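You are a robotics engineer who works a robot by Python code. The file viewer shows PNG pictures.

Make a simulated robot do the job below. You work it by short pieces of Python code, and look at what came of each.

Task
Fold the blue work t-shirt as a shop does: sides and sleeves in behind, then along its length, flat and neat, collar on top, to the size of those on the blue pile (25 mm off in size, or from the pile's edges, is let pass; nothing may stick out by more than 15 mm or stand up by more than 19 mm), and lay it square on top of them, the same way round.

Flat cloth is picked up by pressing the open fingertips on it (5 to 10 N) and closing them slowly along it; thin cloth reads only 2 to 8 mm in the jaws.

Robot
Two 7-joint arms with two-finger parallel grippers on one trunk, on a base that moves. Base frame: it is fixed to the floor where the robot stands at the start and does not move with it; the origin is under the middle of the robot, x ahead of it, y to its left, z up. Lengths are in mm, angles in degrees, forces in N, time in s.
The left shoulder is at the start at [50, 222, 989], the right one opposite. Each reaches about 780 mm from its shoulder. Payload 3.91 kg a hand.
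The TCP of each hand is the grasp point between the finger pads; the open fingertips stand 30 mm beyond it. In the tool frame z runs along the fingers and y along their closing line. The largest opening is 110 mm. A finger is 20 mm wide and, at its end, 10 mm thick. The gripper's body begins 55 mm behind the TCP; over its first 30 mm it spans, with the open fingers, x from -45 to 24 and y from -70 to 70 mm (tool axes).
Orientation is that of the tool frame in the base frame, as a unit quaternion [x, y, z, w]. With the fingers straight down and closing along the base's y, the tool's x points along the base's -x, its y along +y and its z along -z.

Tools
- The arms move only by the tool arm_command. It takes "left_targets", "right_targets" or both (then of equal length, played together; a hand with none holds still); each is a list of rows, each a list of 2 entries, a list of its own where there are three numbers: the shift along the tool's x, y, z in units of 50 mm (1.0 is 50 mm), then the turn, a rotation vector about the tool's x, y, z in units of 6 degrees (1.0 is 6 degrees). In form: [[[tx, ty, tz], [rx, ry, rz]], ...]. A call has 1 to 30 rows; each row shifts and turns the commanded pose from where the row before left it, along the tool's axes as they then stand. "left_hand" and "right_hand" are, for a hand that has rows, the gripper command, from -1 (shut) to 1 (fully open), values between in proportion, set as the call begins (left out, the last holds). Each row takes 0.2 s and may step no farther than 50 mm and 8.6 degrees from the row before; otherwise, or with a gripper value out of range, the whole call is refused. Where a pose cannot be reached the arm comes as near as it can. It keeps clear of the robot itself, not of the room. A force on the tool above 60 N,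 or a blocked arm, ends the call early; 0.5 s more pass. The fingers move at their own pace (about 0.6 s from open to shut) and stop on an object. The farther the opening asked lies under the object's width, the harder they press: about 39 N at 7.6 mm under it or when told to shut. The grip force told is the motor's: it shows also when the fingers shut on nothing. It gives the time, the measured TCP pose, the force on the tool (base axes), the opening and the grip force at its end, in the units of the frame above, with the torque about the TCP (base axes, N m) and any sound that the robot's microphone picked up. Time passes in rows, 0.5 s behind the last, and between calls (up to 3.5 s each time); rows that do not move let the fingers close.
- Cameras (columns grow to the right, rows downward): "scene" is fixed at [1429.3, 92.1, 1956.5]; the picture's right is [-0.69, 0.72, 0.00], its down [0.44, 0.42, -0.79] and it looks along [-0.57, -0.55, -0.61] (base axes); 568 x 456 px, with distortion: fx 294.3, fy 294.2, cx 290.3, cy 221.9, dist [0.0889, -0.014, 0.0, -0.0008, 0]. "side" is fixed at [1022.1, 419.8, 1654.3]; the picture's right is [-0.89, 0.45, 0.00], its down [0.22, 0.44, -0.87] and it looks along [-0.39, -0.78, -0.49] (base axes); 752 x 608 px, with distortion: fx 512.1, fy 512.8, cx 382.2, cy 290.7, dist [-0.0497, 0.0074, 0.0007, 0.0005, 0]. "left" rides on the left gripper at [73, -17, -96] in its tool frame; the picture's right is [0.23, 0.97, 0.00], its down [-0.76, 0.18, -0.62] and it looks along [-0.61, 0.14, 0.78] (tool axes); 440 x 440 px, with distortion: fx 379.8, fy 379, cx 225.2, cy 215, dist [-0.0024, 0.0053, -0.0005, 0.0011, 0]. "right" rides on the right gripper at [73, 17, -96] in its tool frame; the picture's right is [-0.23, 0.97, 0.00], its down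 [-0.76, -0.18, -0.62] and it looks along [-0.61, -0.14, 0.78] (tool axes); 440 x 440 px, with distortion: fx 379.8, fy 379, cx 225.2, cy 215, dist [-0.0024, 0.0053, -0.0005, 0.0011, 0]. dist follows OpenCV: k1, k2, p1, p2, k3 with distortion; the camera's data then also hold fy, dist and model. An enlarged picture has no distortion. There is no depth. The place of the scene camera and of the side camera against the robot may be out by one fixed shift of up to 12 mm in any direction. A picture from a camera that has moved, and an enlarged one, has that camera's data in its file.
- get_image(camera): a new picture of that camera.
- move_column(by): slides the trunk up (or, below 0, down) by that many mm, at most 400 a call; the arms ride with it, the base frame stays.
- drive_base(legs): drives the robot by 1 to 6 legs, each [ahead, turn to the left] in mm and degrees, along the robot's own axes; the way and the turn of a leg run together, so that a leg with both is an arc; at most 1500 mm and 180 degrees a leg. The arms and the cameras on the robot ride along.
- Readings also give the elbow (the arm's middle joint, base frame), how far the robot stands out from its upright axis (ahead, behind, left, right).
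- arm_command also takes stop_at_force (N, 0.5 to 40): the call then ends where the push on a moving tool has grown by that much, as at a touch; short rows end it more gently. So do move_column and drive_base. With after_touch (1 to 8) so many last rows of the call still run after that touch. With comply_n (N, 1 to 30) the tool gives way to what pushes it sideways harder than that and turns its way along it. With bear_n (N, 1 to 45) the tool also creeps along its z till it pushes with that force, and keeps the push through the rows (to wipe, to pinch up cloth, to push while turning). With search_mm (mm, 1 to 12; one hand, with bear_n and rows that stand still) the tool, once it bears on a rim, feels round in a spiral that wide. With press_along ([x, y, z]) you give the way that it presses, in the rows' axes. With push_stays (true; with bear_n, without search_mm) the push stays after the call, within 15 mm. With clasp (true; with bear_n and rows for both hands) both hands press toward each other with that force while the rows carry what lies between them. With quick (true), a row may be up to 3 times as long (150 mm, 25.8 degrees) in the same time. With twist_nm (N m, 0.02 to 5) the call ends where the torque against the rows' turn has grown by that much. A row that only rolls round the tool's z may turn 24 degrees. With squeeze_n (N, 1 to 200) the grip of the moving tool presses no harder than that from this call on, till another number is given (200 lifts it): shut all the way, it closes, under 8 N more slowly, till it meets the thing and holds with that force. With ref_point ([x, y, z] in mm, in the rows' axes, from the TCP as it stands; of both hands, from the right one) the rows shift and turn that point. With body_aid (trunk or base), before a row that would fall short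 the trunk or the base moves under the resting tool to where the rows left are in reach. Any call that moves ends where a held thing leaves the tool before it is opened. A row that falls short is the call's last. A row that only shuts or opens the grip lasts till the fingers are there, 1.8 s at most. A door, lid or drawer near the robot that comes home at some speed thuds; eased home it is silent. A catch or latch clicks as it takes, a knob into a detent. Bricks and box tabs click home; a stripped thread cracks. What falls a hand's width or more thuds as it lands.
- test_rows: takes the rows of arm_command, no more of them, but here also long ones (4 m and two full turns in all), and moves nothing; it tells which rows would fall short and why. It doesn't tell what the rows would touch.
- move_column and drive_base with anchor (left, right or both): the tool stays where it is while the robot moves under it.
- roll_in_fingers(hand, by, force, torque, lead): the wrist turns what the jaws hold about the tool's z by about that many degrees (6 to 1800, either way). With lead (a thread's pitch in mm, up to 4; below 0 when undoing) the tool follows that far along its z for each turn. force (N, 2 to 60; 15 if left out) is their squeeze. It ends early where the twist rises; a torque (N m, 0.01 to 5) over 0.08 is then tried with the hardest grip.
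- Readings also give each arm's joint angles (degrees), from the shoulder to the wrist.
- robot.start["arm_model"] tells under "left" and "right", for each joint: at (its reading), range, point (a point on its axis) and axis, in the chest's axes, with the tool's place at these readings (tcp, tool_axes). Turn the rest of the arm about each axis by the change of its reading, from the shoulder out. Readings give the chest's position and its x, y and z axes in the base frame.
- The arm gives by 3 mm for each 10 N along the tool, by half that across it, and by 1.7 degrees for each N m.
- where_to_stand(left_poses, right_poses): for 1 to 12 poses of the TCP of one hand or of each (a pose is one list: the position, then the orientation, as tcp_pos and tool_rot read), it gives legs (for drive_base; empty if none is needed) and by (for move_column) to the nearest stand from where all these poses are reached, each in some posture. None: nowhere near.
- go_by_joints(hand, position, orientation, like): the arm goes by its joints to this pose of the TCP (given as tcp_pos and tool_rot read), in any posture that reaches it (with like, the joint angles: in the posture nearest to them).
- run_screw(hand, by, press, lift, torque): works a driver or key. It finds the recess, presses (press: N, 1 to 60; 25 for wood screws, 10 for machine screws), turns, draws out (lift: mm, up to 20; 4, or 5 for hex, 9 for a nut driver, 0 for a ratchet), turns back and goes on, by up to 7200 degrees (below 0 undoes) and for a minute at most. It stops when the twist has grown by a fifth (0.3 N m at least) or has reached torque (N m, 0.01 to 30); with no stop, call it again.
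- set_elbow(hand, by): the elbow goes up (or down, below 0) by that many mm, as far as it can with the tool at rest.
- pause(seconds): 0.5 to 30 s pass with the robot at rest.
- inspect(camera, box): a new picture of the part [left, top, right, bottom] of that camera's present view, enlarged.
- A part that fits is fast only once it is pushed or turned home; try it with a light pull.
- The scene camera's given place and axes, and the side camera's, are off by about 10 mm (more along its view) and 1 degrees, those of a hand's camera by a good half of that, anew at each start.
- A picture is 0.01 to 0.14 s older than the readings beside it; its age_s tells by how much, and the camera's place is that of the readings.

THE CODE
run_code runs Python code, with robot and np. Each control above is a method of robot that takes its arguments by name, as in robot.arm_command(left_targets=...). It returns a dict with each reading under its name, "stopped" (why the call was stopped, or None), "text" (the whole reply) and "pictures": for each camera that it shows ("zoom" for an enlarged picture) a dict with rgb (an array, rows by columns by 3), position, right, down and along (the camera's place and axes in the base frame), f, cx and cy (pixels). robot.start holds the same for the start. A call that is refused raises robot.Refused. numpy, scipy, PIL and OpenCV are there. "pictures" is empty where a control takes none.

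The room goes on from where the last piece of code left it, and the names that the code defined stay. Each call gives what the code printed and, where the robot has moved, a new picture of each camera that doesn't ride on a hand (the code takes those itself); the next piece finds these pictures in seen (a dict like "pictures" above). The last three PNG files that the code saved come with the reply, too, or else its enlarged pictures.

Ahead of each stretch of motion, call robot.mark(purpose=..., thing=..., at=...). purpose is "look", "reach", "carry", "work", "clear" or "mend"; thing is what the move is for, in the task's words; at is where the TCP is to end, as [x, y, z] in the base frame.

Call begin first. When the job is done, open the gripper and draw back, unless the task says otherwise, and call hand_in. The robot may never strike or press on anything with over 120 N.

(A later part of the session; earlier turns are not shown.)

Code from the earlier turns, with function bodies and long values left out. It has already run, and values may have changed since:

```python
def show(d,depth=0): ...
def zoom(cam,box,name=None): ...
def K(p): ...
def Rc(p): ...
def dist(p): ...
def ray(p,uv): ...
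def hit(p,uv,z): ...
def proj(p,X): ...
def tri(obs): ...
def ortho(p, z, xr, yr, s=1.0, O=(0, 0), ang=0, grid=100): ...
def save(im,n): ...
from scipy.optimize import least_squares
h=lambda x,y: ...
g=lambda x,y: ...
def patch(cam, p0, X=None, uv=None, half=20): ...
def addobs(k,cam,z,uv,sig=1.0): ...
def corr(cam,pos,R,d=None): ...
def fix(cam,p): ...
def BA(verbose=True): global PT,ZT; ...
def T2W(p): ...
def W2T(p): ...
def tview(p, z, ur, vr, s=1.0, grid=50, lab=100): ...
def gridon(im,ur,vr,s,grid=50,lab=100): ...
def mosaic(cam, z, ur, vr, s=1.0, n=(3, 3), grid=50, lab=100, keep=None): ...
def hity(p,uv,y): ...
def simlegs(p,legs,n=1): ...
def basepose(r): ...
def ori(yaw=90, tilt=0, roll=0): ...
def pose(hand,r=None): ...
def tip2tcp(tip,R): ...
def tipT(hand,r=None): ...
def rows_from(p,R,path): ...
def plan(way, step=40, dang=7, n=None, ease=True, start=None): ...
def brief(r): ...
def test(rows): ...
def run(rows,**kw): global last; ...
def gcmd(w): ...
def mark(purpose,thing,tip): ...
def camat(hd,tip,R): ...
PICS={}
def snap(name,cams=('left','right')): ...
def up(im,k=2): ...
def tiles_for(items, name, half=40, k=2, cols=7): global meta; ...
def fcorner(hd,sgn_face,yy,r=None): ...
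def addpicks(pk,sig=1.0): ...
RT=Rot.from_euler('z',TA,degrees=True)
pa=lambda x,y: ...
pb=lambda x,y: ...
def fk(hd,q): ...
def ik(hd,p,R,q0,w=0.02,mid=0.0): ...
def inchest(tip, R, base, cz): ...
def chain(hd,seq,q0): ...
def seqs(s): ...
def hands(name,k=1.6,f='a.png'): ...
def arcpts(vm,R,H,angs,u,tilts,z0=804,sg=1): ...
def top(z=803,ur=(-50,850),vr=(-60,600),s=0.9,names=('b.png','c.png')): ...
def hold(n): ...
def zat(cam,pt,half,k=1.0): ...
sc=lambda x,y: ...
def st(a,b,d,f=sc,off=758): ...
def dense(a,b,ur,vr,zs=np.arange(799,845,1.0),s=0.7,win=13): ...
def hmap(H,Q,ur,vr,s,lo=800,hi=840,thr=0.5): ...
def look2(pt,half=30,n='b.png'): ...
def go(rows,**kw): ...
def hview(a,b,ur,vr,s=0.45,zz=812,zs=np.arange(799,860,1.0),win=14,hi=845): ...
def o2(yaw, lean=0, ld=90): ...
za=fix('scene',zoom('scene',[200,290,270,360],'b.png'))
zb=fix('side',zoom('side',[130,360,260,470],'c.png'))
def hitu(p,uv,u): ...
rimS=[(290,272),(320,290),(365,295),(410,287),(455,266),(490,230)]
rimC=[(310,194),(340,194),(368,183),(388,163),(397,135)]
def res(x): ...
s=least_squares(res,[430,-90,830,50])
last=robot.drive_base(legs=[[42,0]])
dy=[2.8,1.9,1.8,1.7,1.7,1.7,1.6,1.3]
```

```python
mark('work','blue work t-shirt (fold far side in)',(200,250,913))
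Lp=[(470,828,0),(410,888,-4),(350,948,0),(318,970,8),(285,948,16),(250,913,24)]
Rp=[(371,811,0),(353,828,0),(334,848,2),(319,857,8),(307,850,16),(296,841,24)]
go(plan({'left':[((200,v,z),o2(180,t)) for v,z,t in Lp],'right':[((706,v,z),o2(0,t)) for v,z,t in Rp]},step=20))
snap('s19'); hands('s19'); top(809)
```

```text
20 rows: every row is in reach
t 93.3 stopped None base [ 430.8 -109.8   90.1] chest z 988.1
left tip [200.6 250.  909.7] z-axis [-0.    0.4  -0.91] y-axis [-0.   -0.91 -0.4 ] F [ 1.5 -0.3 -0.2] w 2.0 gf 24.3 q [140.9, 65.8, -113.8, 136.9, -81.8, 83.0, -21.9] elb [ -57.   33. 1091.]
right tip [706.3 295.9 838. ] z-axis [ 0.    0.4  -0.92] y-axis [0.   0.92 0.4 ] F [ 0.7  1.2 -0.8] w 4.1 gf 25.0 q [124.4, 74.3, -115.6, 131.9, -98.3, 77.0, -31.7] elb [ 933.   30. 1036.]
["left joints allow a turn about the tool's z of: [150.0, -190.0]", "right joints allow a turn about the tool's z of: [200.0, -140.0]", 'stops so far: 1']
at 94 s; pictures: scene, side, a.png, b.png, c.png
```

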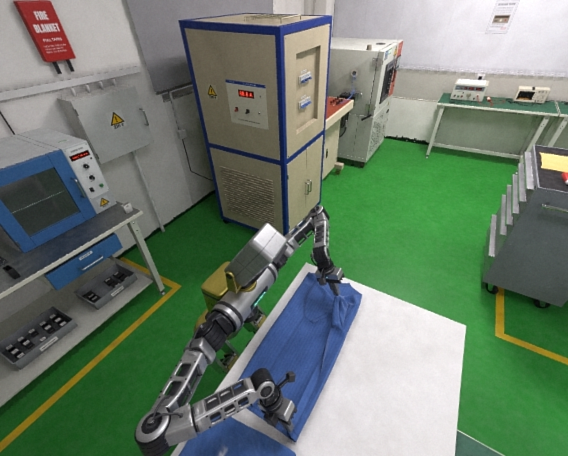

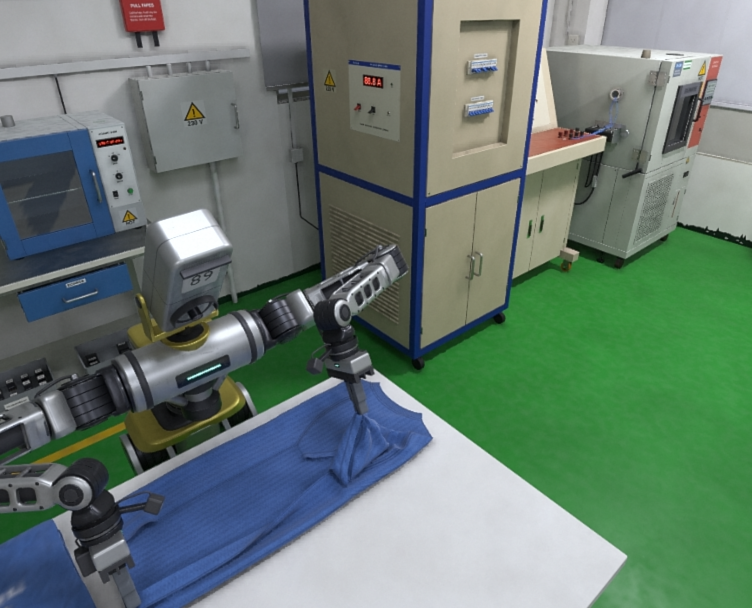

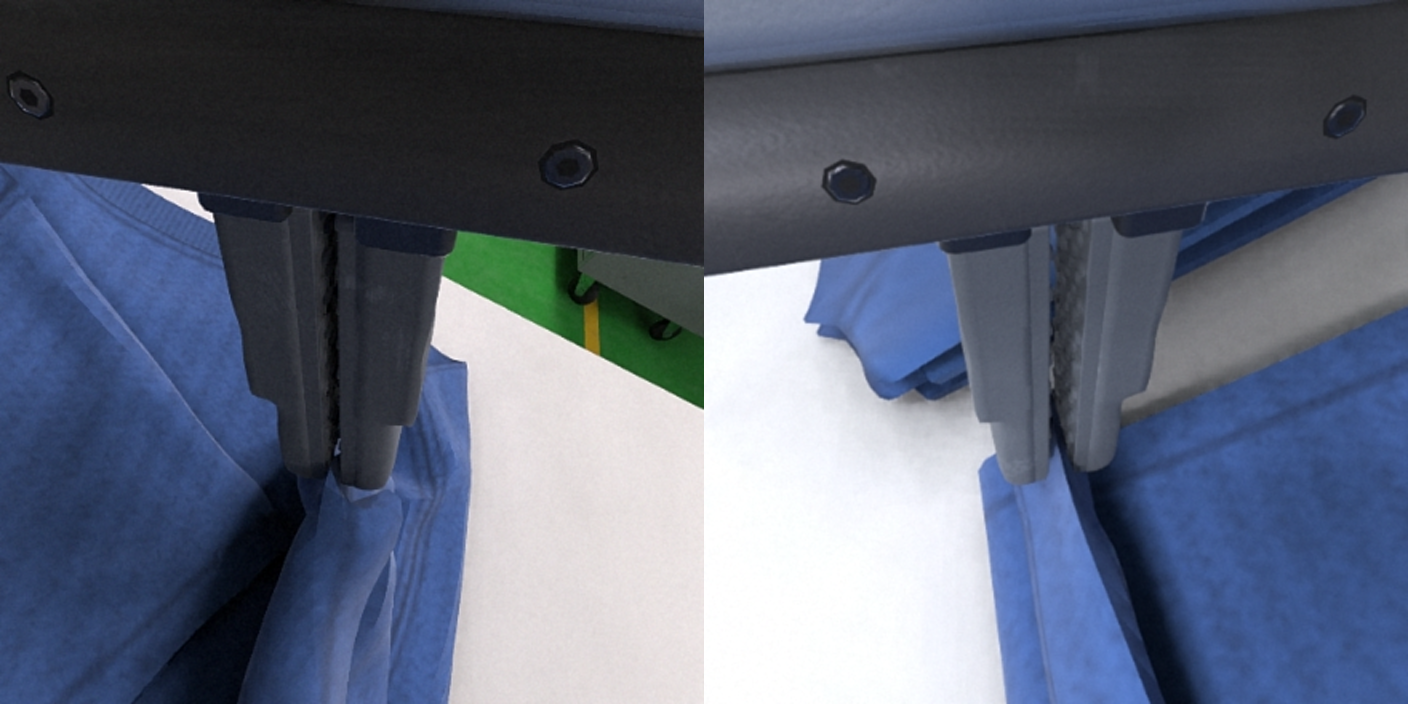

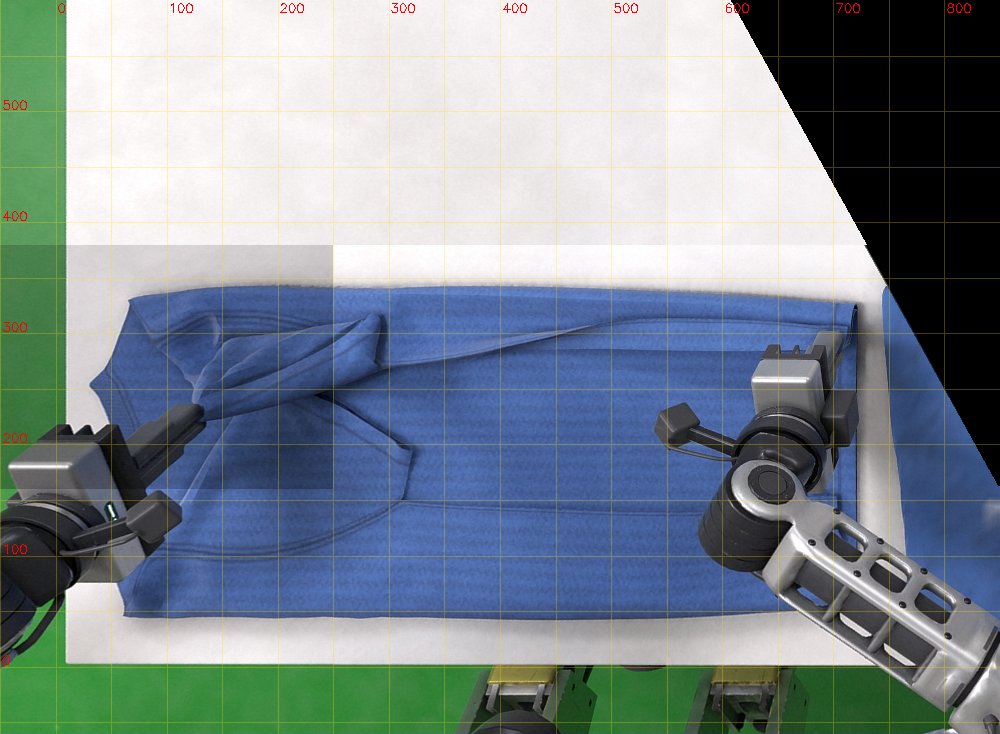

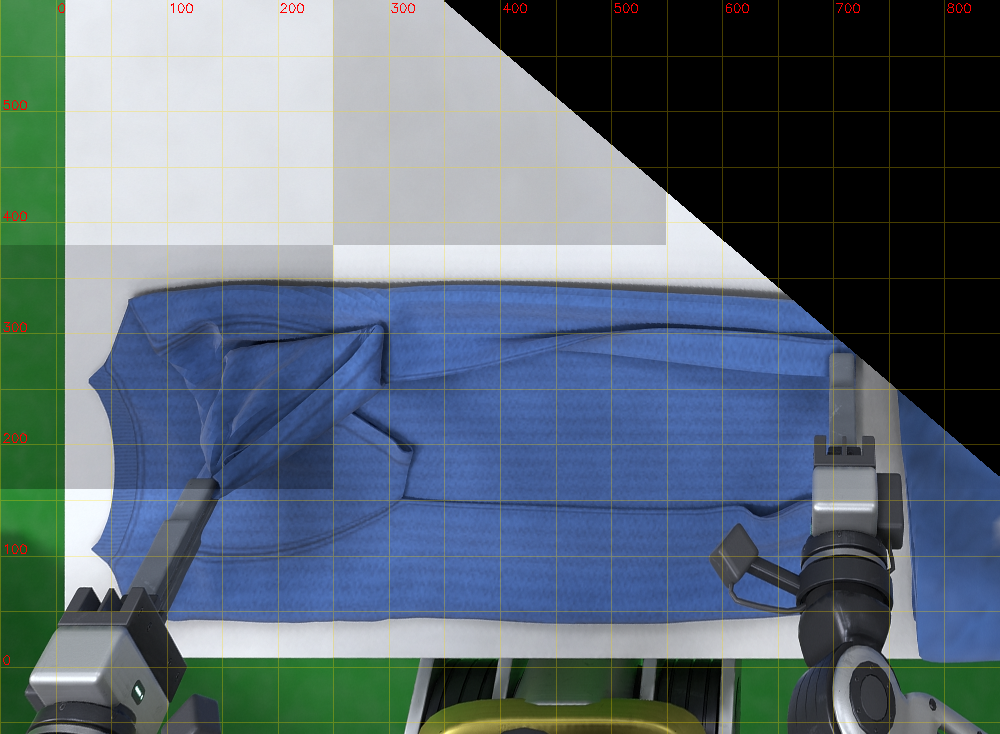

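```python
mark('work','blue work t-shirt (fold far side in)',(200,150,828))
last=robot.drive_base(legs=[[-175,0]],anchor='both'); brief(last)
go(plan({'left':[((200,200,886),o2(180,34)),((200,152,832),o2(180,43))],'right':[((707,283,835),o2(0,34)),((707,270,824),o2(0,43))]},step=15))
snap('s20'); hands('s20'); top(809)
```

```text
t 97.4 stopped None base [ 429.4 -283.    90.4] chest z 988.3
left tip [199.6 251.7 909.3] z-axis [-0.    0.4  -0.92] y-axis [-0.   -0.92 -0.4 ] F [ 0.8 -2.2  2.2] w 2.0 gf 24.0 q [126.2, 45.9, -115.9, 98.2, -83.6, 72.3, -41.0] elb [   6.  -50. 1111.]
right tip [705.6 298.1 837.4] z-axis [ 0.    0.4  -0.92] y-axis [0.   0.92 0.4 ] F [-1.  -0.2 -1. ] w 4.1 gf 24.1 q [113.7, 48.1, -115.1, 88.9, -89.7, 65.2, -49.0] elb [ 861.  -31. 1066.]
['stops so far: 1']
10 rows: every row is in reach
t 100.1 stopped None base [ 429.3 -282.8   90.4] chest z 987.9
left tip [199.9 152.1 832. ] z-axis [-0.    0.68 -0.73] y-axis [-0.   -0.73 -0.68] F [3.2 1.2 0.5] w 2.0 gf 24.3 q [124.1, 65.7, -125.6, 140.7, -128.2, 67.0, -6.1] elb [ -57. -112. 1055.]
right tip [706.4 270.1 824. ] z-axis [-0.    0.68 -0.73] y-axis [0.   0.73 0.68] F [-1.   0.3 -1. ] w 4.1 gf 24.0 q [112.7, 62.0, -118.2, 113.6, -122.6, 54.1, -24.7] elb [ 905.  -82. 1039.]
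["left joints allow a turn about the tool's z of: [170.0, -180.0]", "right joints allow a turn about the tool's z of: [200.0, -160.0]", 'stops so far: 1']
at 100 s; pictures: scene, side, a.png, b.png, c.png
```

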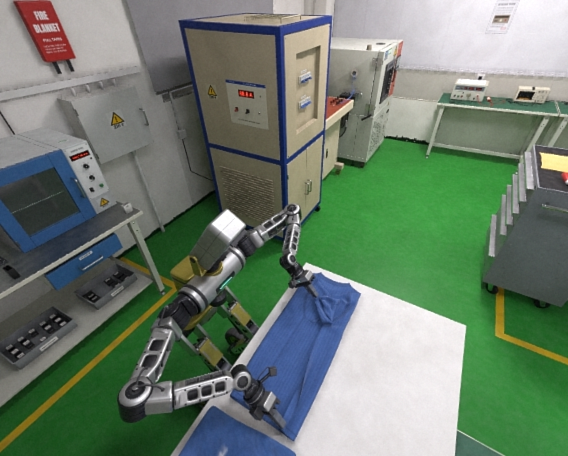

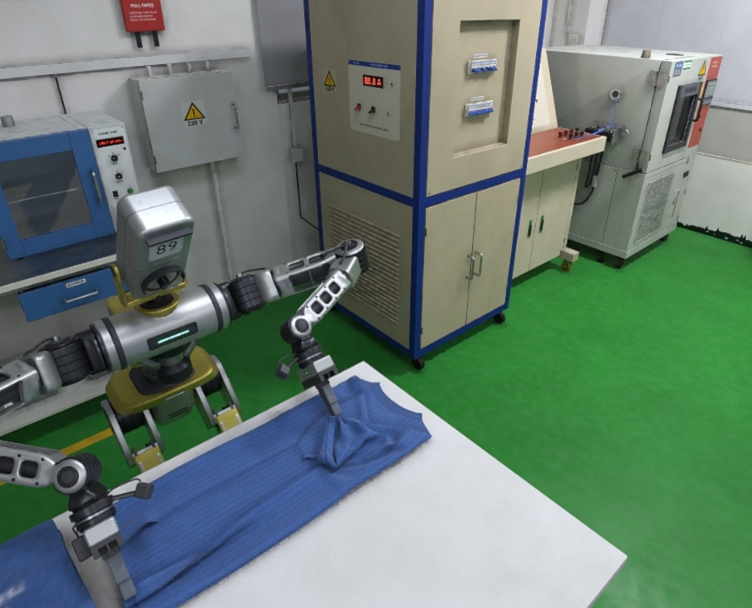

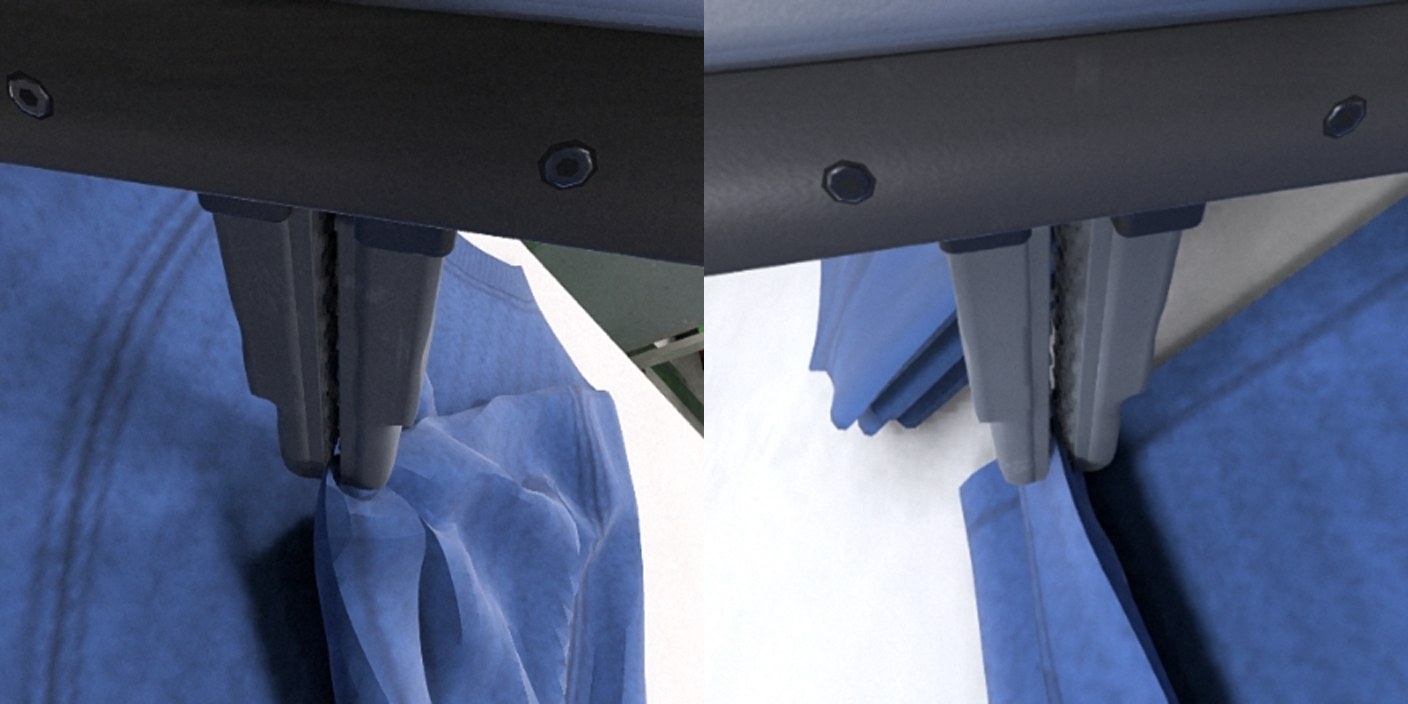

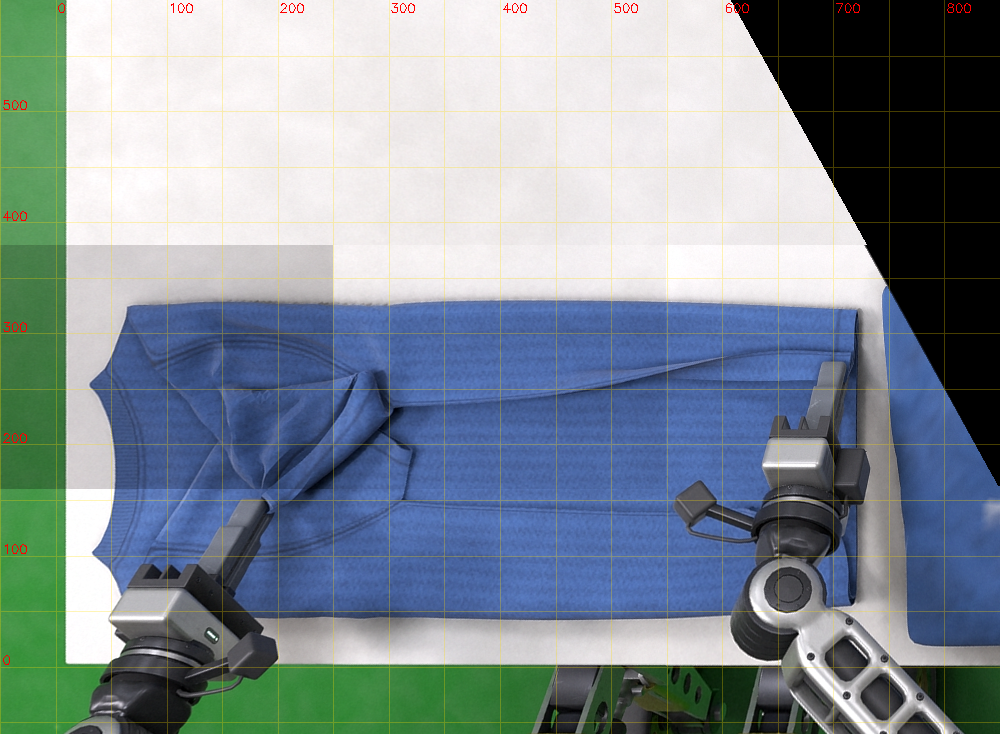

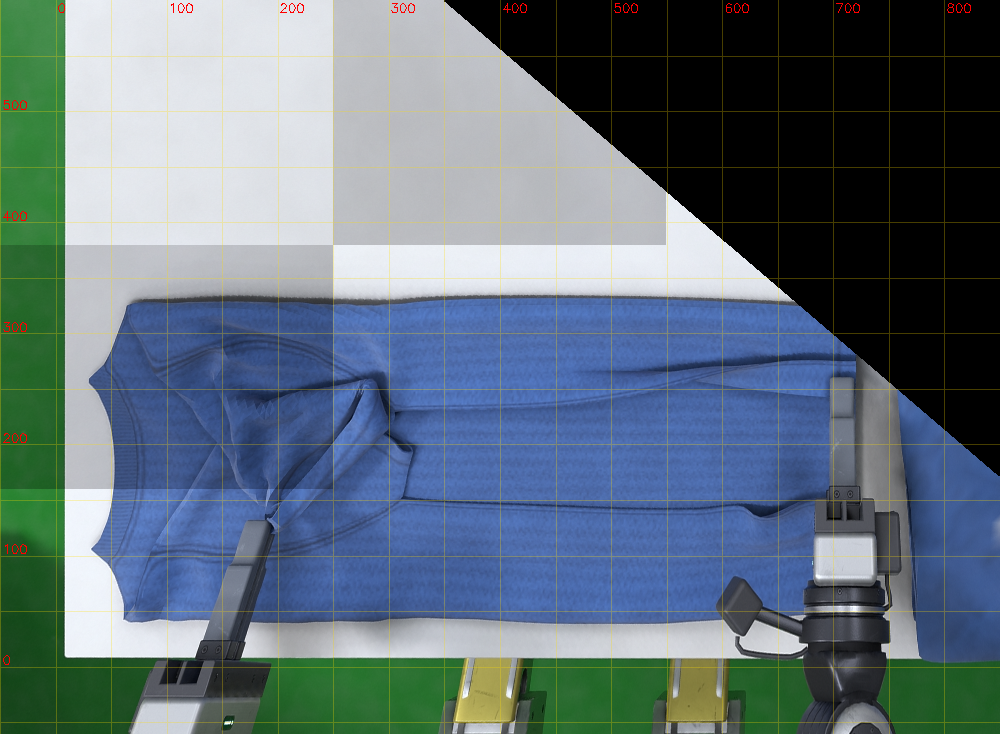

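```python
mark('work','blue work t-shirt (fold far side in)',(200,126,828))
go(plan({'left':[((200,126,828),o2(180,35))],'right':[((707,251,821),o2(0,36))]},step=9))
snap('s21'); hands('s21'); save(mosaic('scene',809,(-50,850),(-60,450),0.9),'b.png')
```

```text
4 rows: every row is in reach
t 101.5 stopped None base [ 429.3 -282.8   90.4] chest z 987.9
left tip [200.  125.9 828. ] z-axis [ 0.    0.58 -0.81] y-axis [-0.   -0.81 -0.58] F [ 4.3 -0.5  2.2] w 2.0 gf 24.2 q [126.3, 66.6, -124.2, 141.5, -117.0, 69.4, -10.5] elb [ -59. -119. 1058.]
right tip [707.9 251.1 821.5] z-axis [-0.    0.59 -0.81] y-axis [0.   0.81 0.59] F [0.1 0.6 0.1] w 4.1 gf 24.1 q [114.6, 62.1, -117.7, 113.2, -112.6, 58.4, -30.7] elb [ 906.  -84. 1044.]
["left joints allow a turn about the tool's z of: [160.0, -180.0]", "right joints allow a turn about the tool's z of: [210.0, -150.0]", 'stops so far: 1']
at 102 s; pictures: scene, side, a.png, b.png
```

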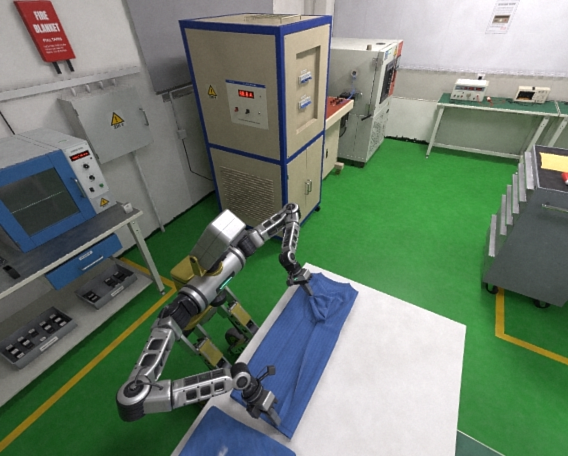

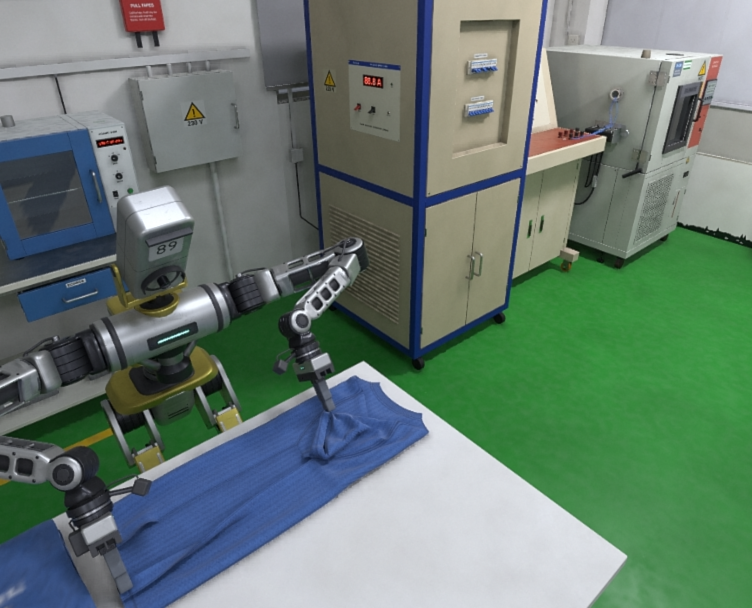

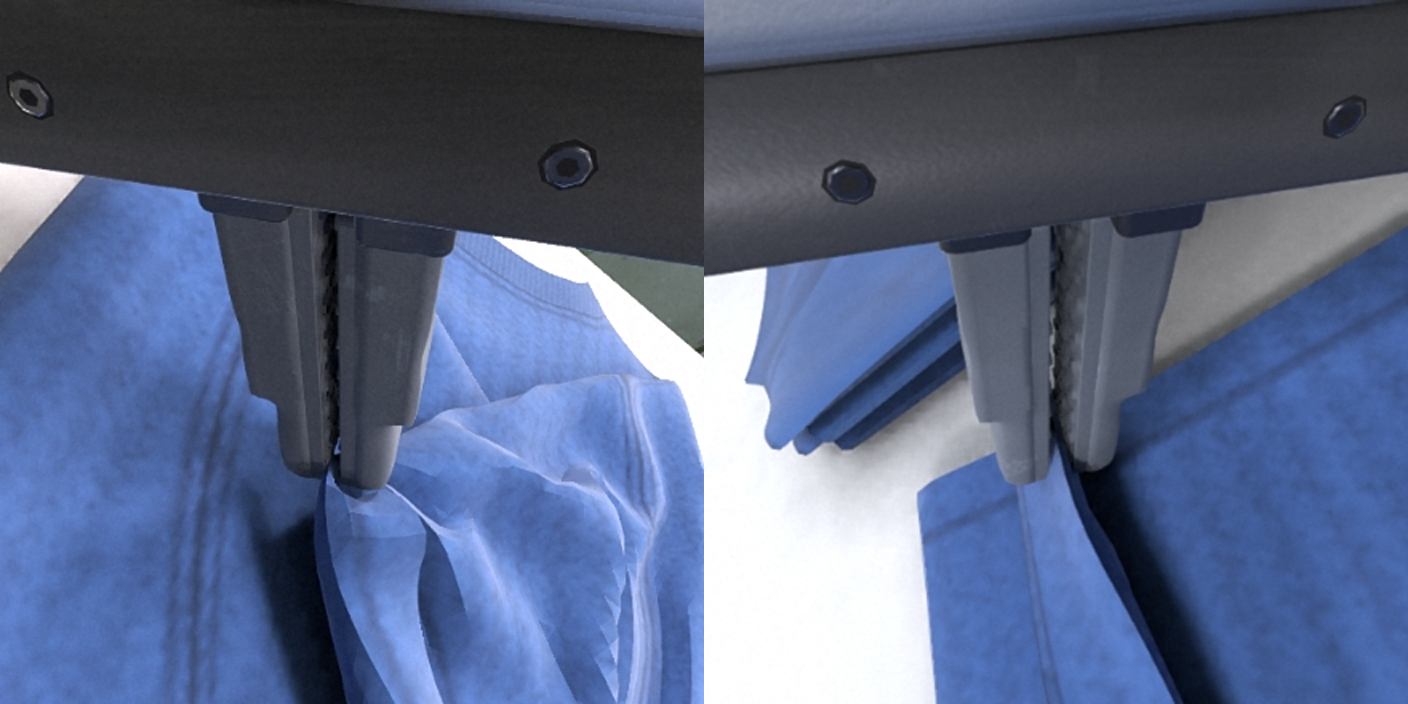

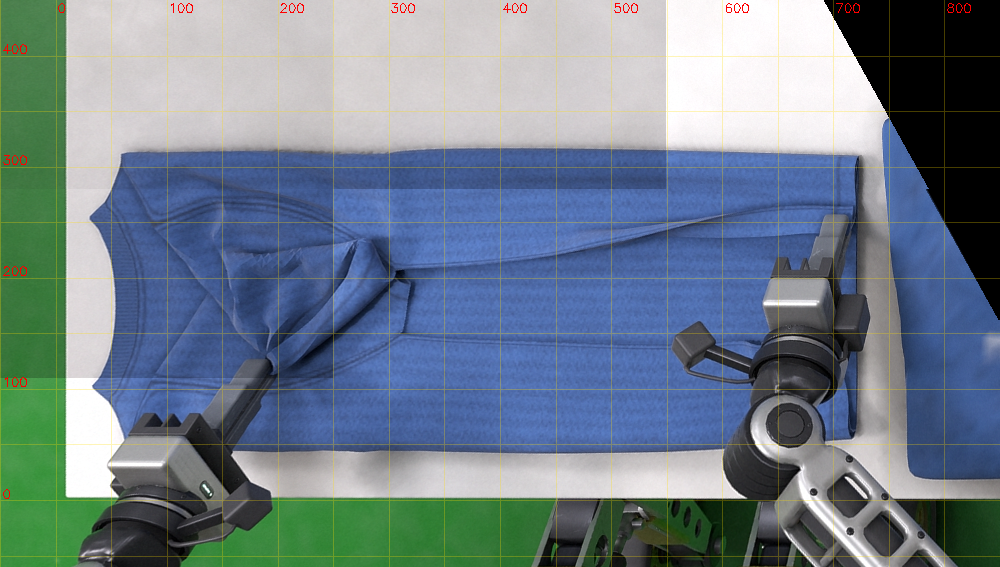

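```python
mark('clear','blue work t-shirt (far side)',(200,100,885))
rows=plan({'left':[((200,122,831),o2(180,32)),((200,108,842),o2(180,22)),((200,100,865),o2(180,12)),((200,100,890),o2(180,4))],
 'right':[((706,256,822),o2(0,20)),((705,250,814),o2(0,2)),((705,200,813),o2(0,0)),((700,185,850),o2(0,0))]},step=14,dang=7)
go({k:hold(1)+v for k,v in rows.items()},left_hand=gcmd(30),right_hand=gcmd(36),squeeze_n=200)
snap('s22'); hands('s22')
a,b=look2((200,200,810),30); save(mosaic('scene',809,(-50,850),(-60,450),0.9),'c.png')
```

```text
15 rows: every row is in reach
t 105.5 stopped None base [ 429.3 -282.8   90.4] chest z 989.2
left tip [200.1 100.1 890.3] z-axis [-0.    0.06 -1.  ] y-axis [ 0.   -1.   -0.06] F [-1.  -1.6 -1.7] w 29.9 gf 0.0 q [131.0, 55.7, -114.3, 117.0, -68.7, 87.7, -33.8] elb [ -29.  -89. 1103.]
right tip [699.3 184.8 849.9] z-axis [ 0.  0. -1.] y-axis [-0.  1.  0.] F [ 0.3 -1.2  0.2] w 36.2 gf 0.0 q [118.5, 50.8, -114.3, 95.1, -72.6, 87.1, -50.0] elb [ 870.  -47. 1079.]
["left joints allow a turn about the tool's z of: [140.0, -210.0]", "right joints allow a turn about the tool's z of: [230.0, -120.0]", 'stops so far: 1']
at 106 s; pictures: scene, side, a.png, b.png, c.png
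```

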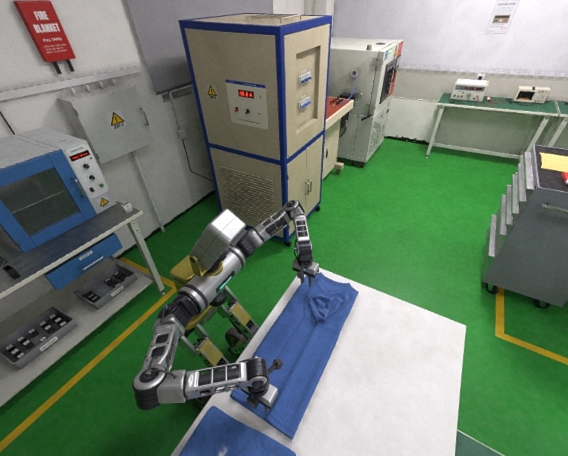

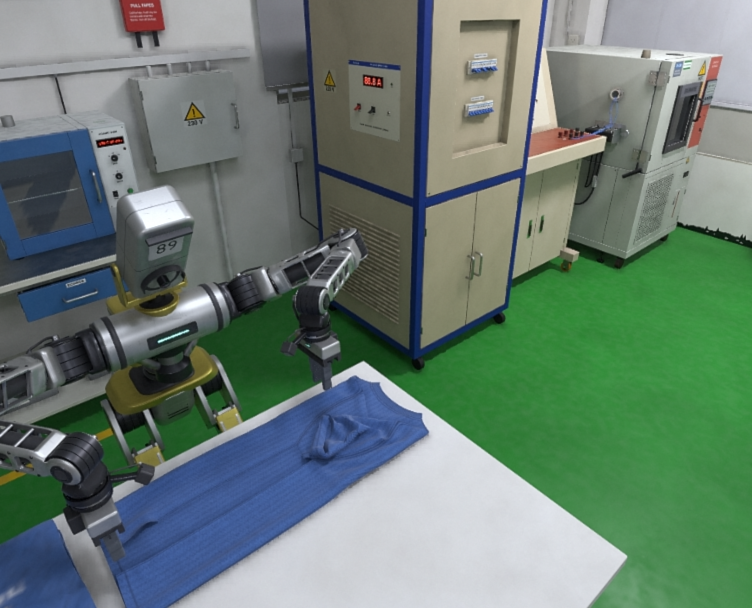

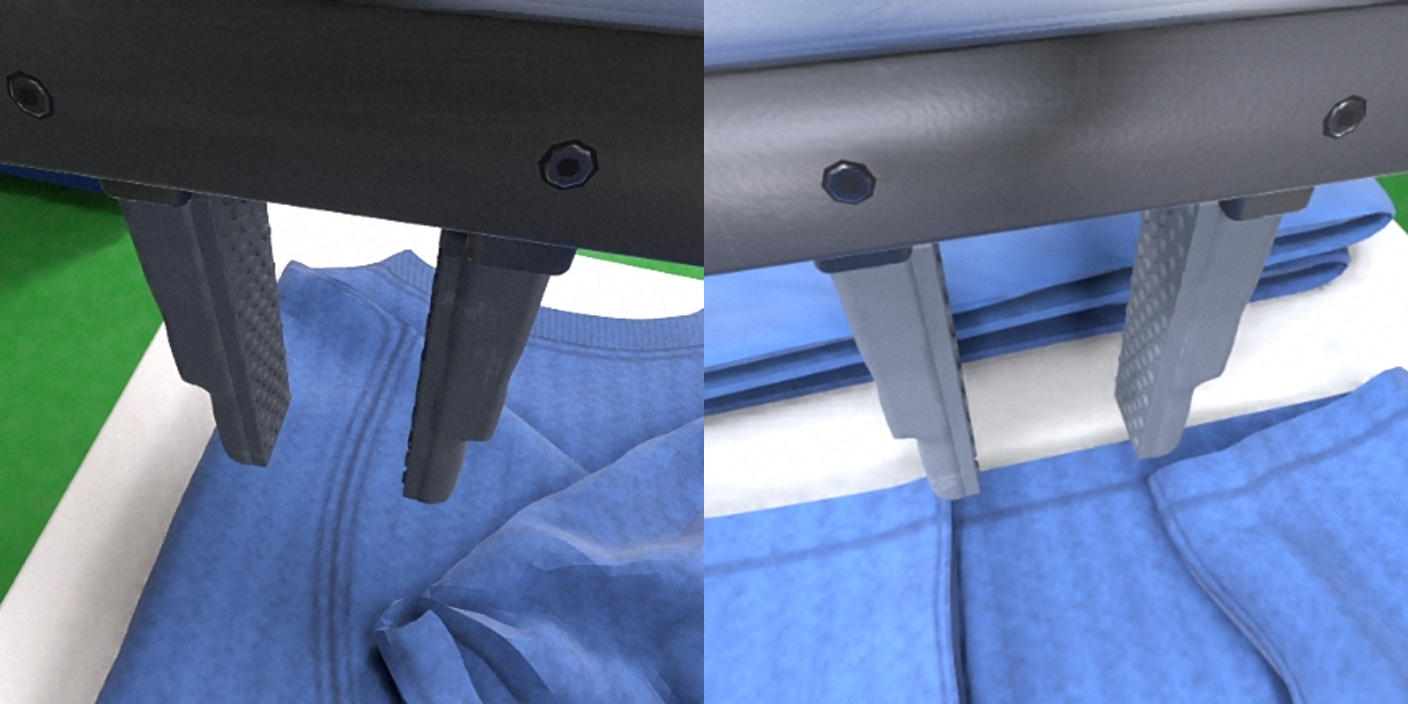

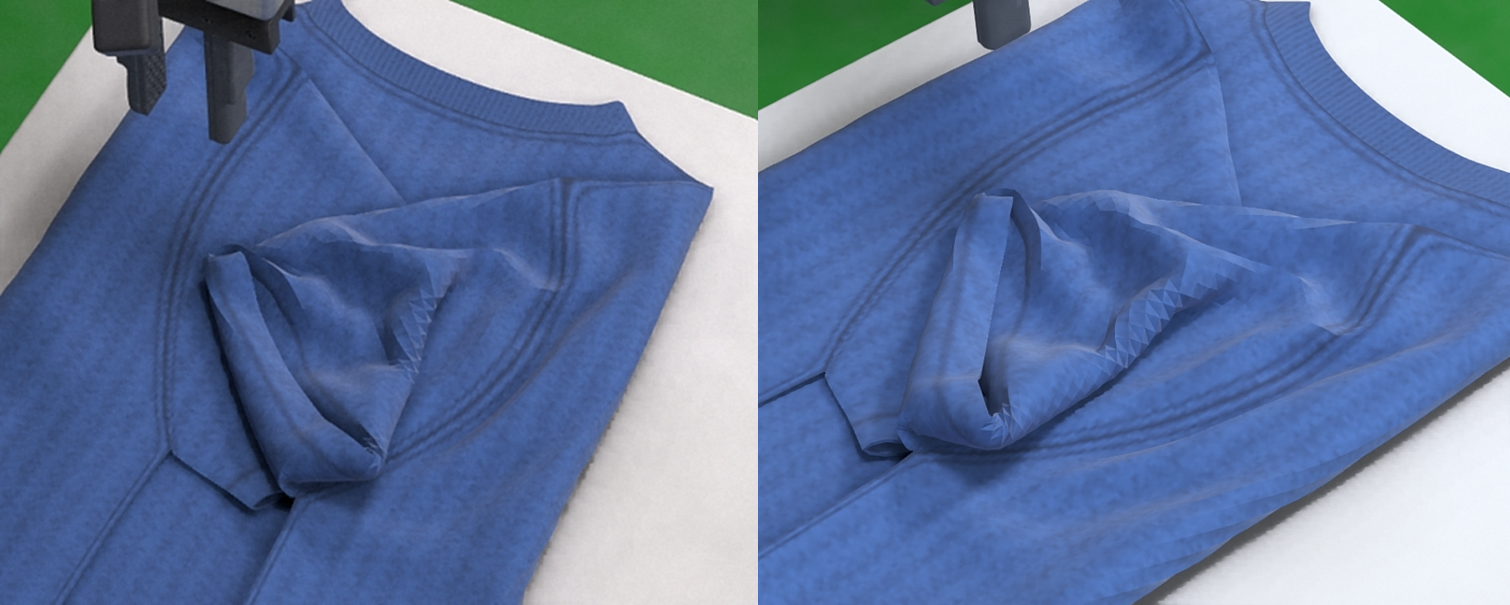

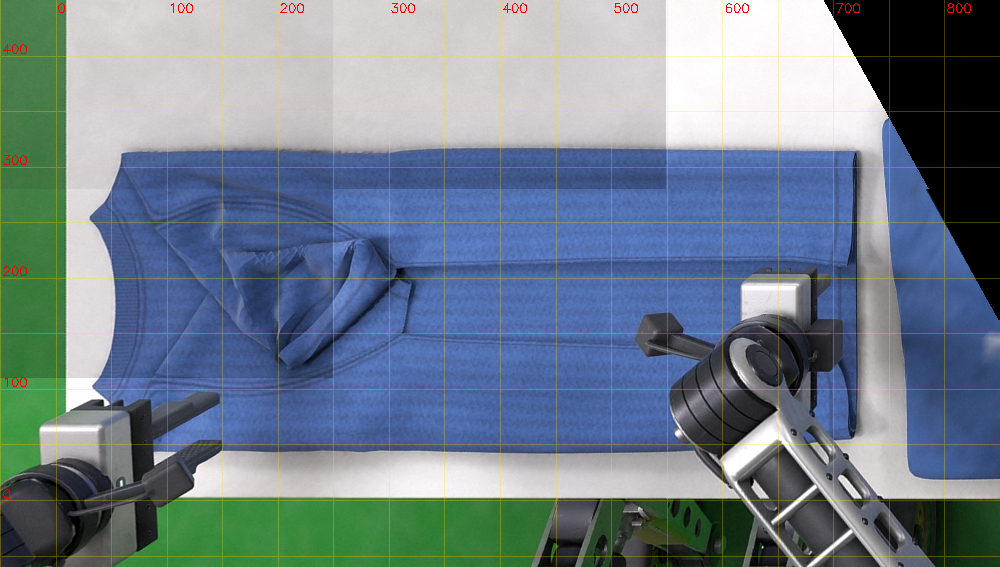

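```python
save(hview(a,b,(70,350),(70,330),0.5,zz=825,zs=np.arange(799,865,1.0),win=12,hi=850),'a.png')
zl=robot.inspect(camera='left',box=[0,0,260,260])['pictures']['zoom']; save(up(zl['rgb'][::-1,::-1]),'b.png')
```

```text
at 106 s; pictures: a.png, b.png
```

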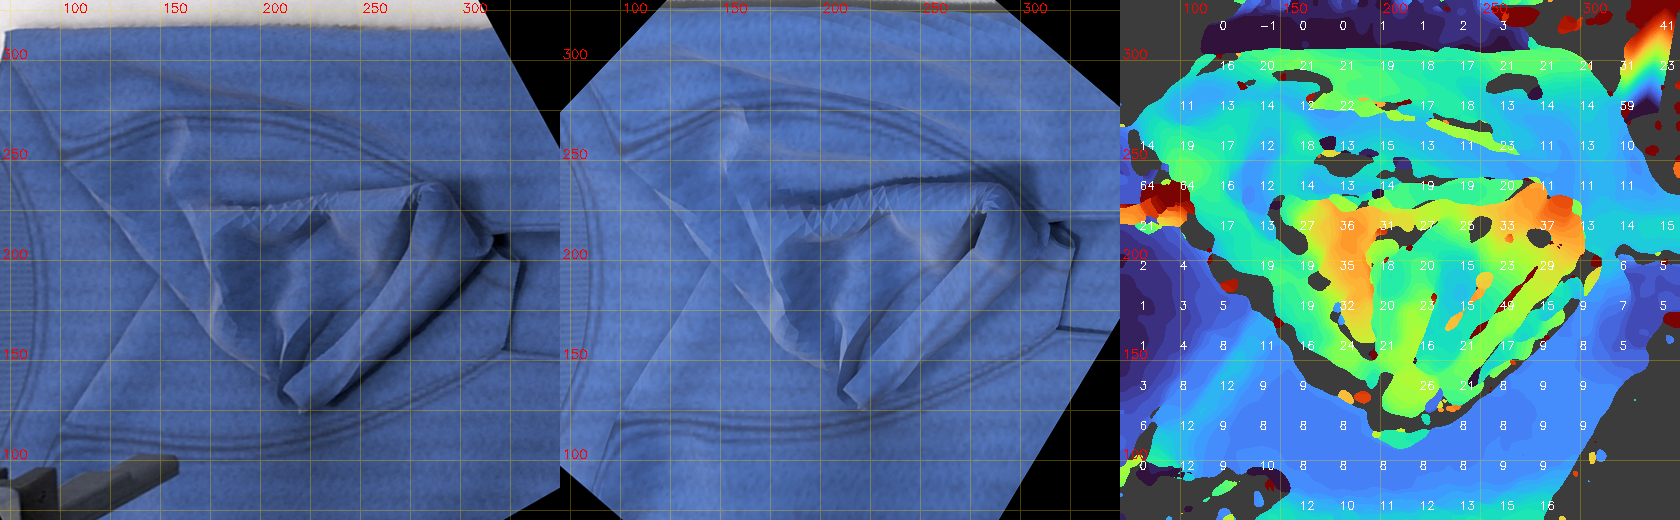

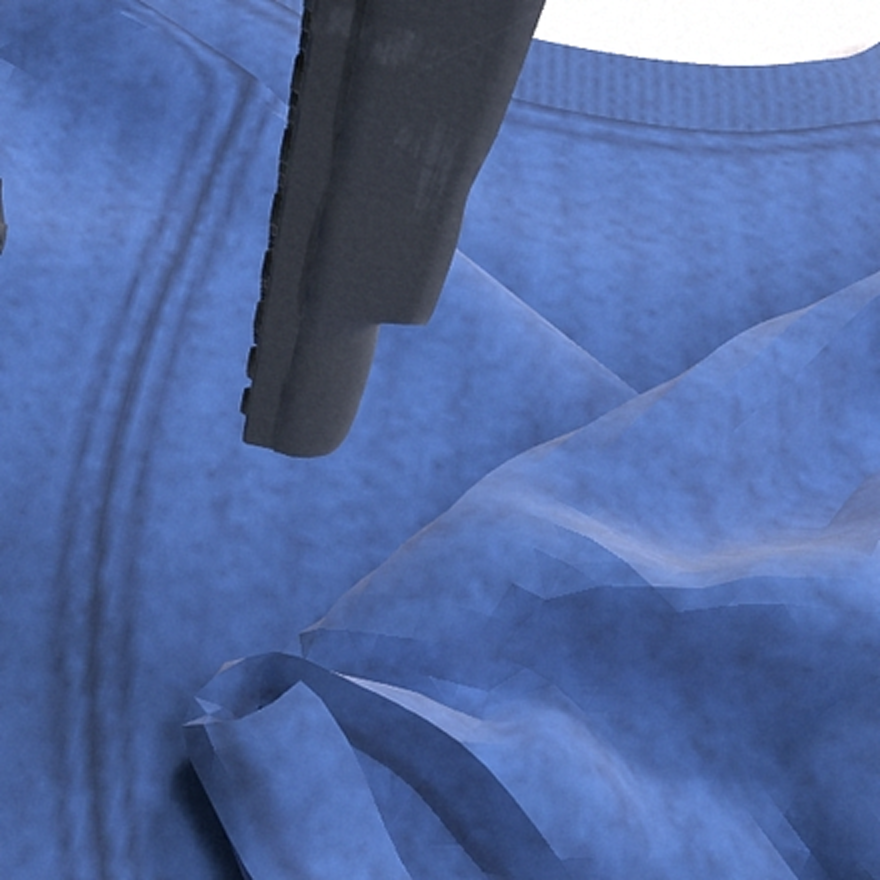

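```python
mark('mend','blue work t-shirt (smooth the far sleeve)',(305,120,818))
L=ori(113)
go(plan({'left':[((225,215,880),ori(135)),((243,264,850),L),((244,264,819),L)]},step=28),left_hand=gcmd(44))
go(plan({'left':[((255,238,817),L),((280,180,817),L),((305,120,817),L),((308,105,850),L),((300,95,880),L)]},step=12))
snap('s23'); hands('s23')
a,b=look2((220,190,810),30); save(hview(a,b,(70,350),(50,330),0.5,zz=815,zs=np.arange(799,865,1.0),win=12,hi=850),'c.png')
```

```text
13 rows: every row is in reach
t 108.5 stopped None base [ 429.3 -282.8   90.4] chest z 987.6
left tip [243.3 264.6 819.3] z-axis [ 0.  0. -1.] y-axis [-0.92 -0.39 -0.  ] F [-1.8 -0.7  1.9] w 43.8 gf 0.1 q [107.5, 28.8, -110.4, 71.1, -71.6, 84.0, -118.6] elb [  80.   27. 1062.]
right tip [699.5 185.1 849.8] z-axis [ 0.  0. -1.] y-axis [-0.  1.  0.] F [ 0.4 -1.4  0.3] w 36.2 gf 0.0 q [118.7, 50.8, -114.3, 94.9, -72.5, 87.3, -50.1] elb [ 870.  -47. 1077.]
["left joints allow a turn about the tool's z of: [50.0, -300.0]", 'stops so far: 1']
22 rows: every row is in reach
t 113.4 stopped None base [ 429.3 -282.8   90.4] chest z 987.8
left tip [300.7  95.2 880. ] z-axis [-0. -0. -1.] y-axis [-0.92 -0.39  0.  ] F [-0.8 -1.8 -0.8] w 43.8 gf 0.1 q [121.9, 38.2, -105.3, 112.6, -65.2, 85.9, -87.2] elb [  38.  -22. 1113.]
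right tip [699.6 185.1 849.5] z-axis [ 0.  0. -1.] y-axis [-0.  1.  0.] F [ 0.2 -1.1  0.2] w 36.2 gf 0.1 q [118.6, 50.8, -114.3, 94.9, -72.6, 87.2, -50.1] elb [ 870.  -47. 1077.]
["left joints allow a turn about the tool's z of: [90.0, -280.0]", 'stops so far: 1']
at 113 s; pictures: scene, side, a.png, b.png, c.png
```

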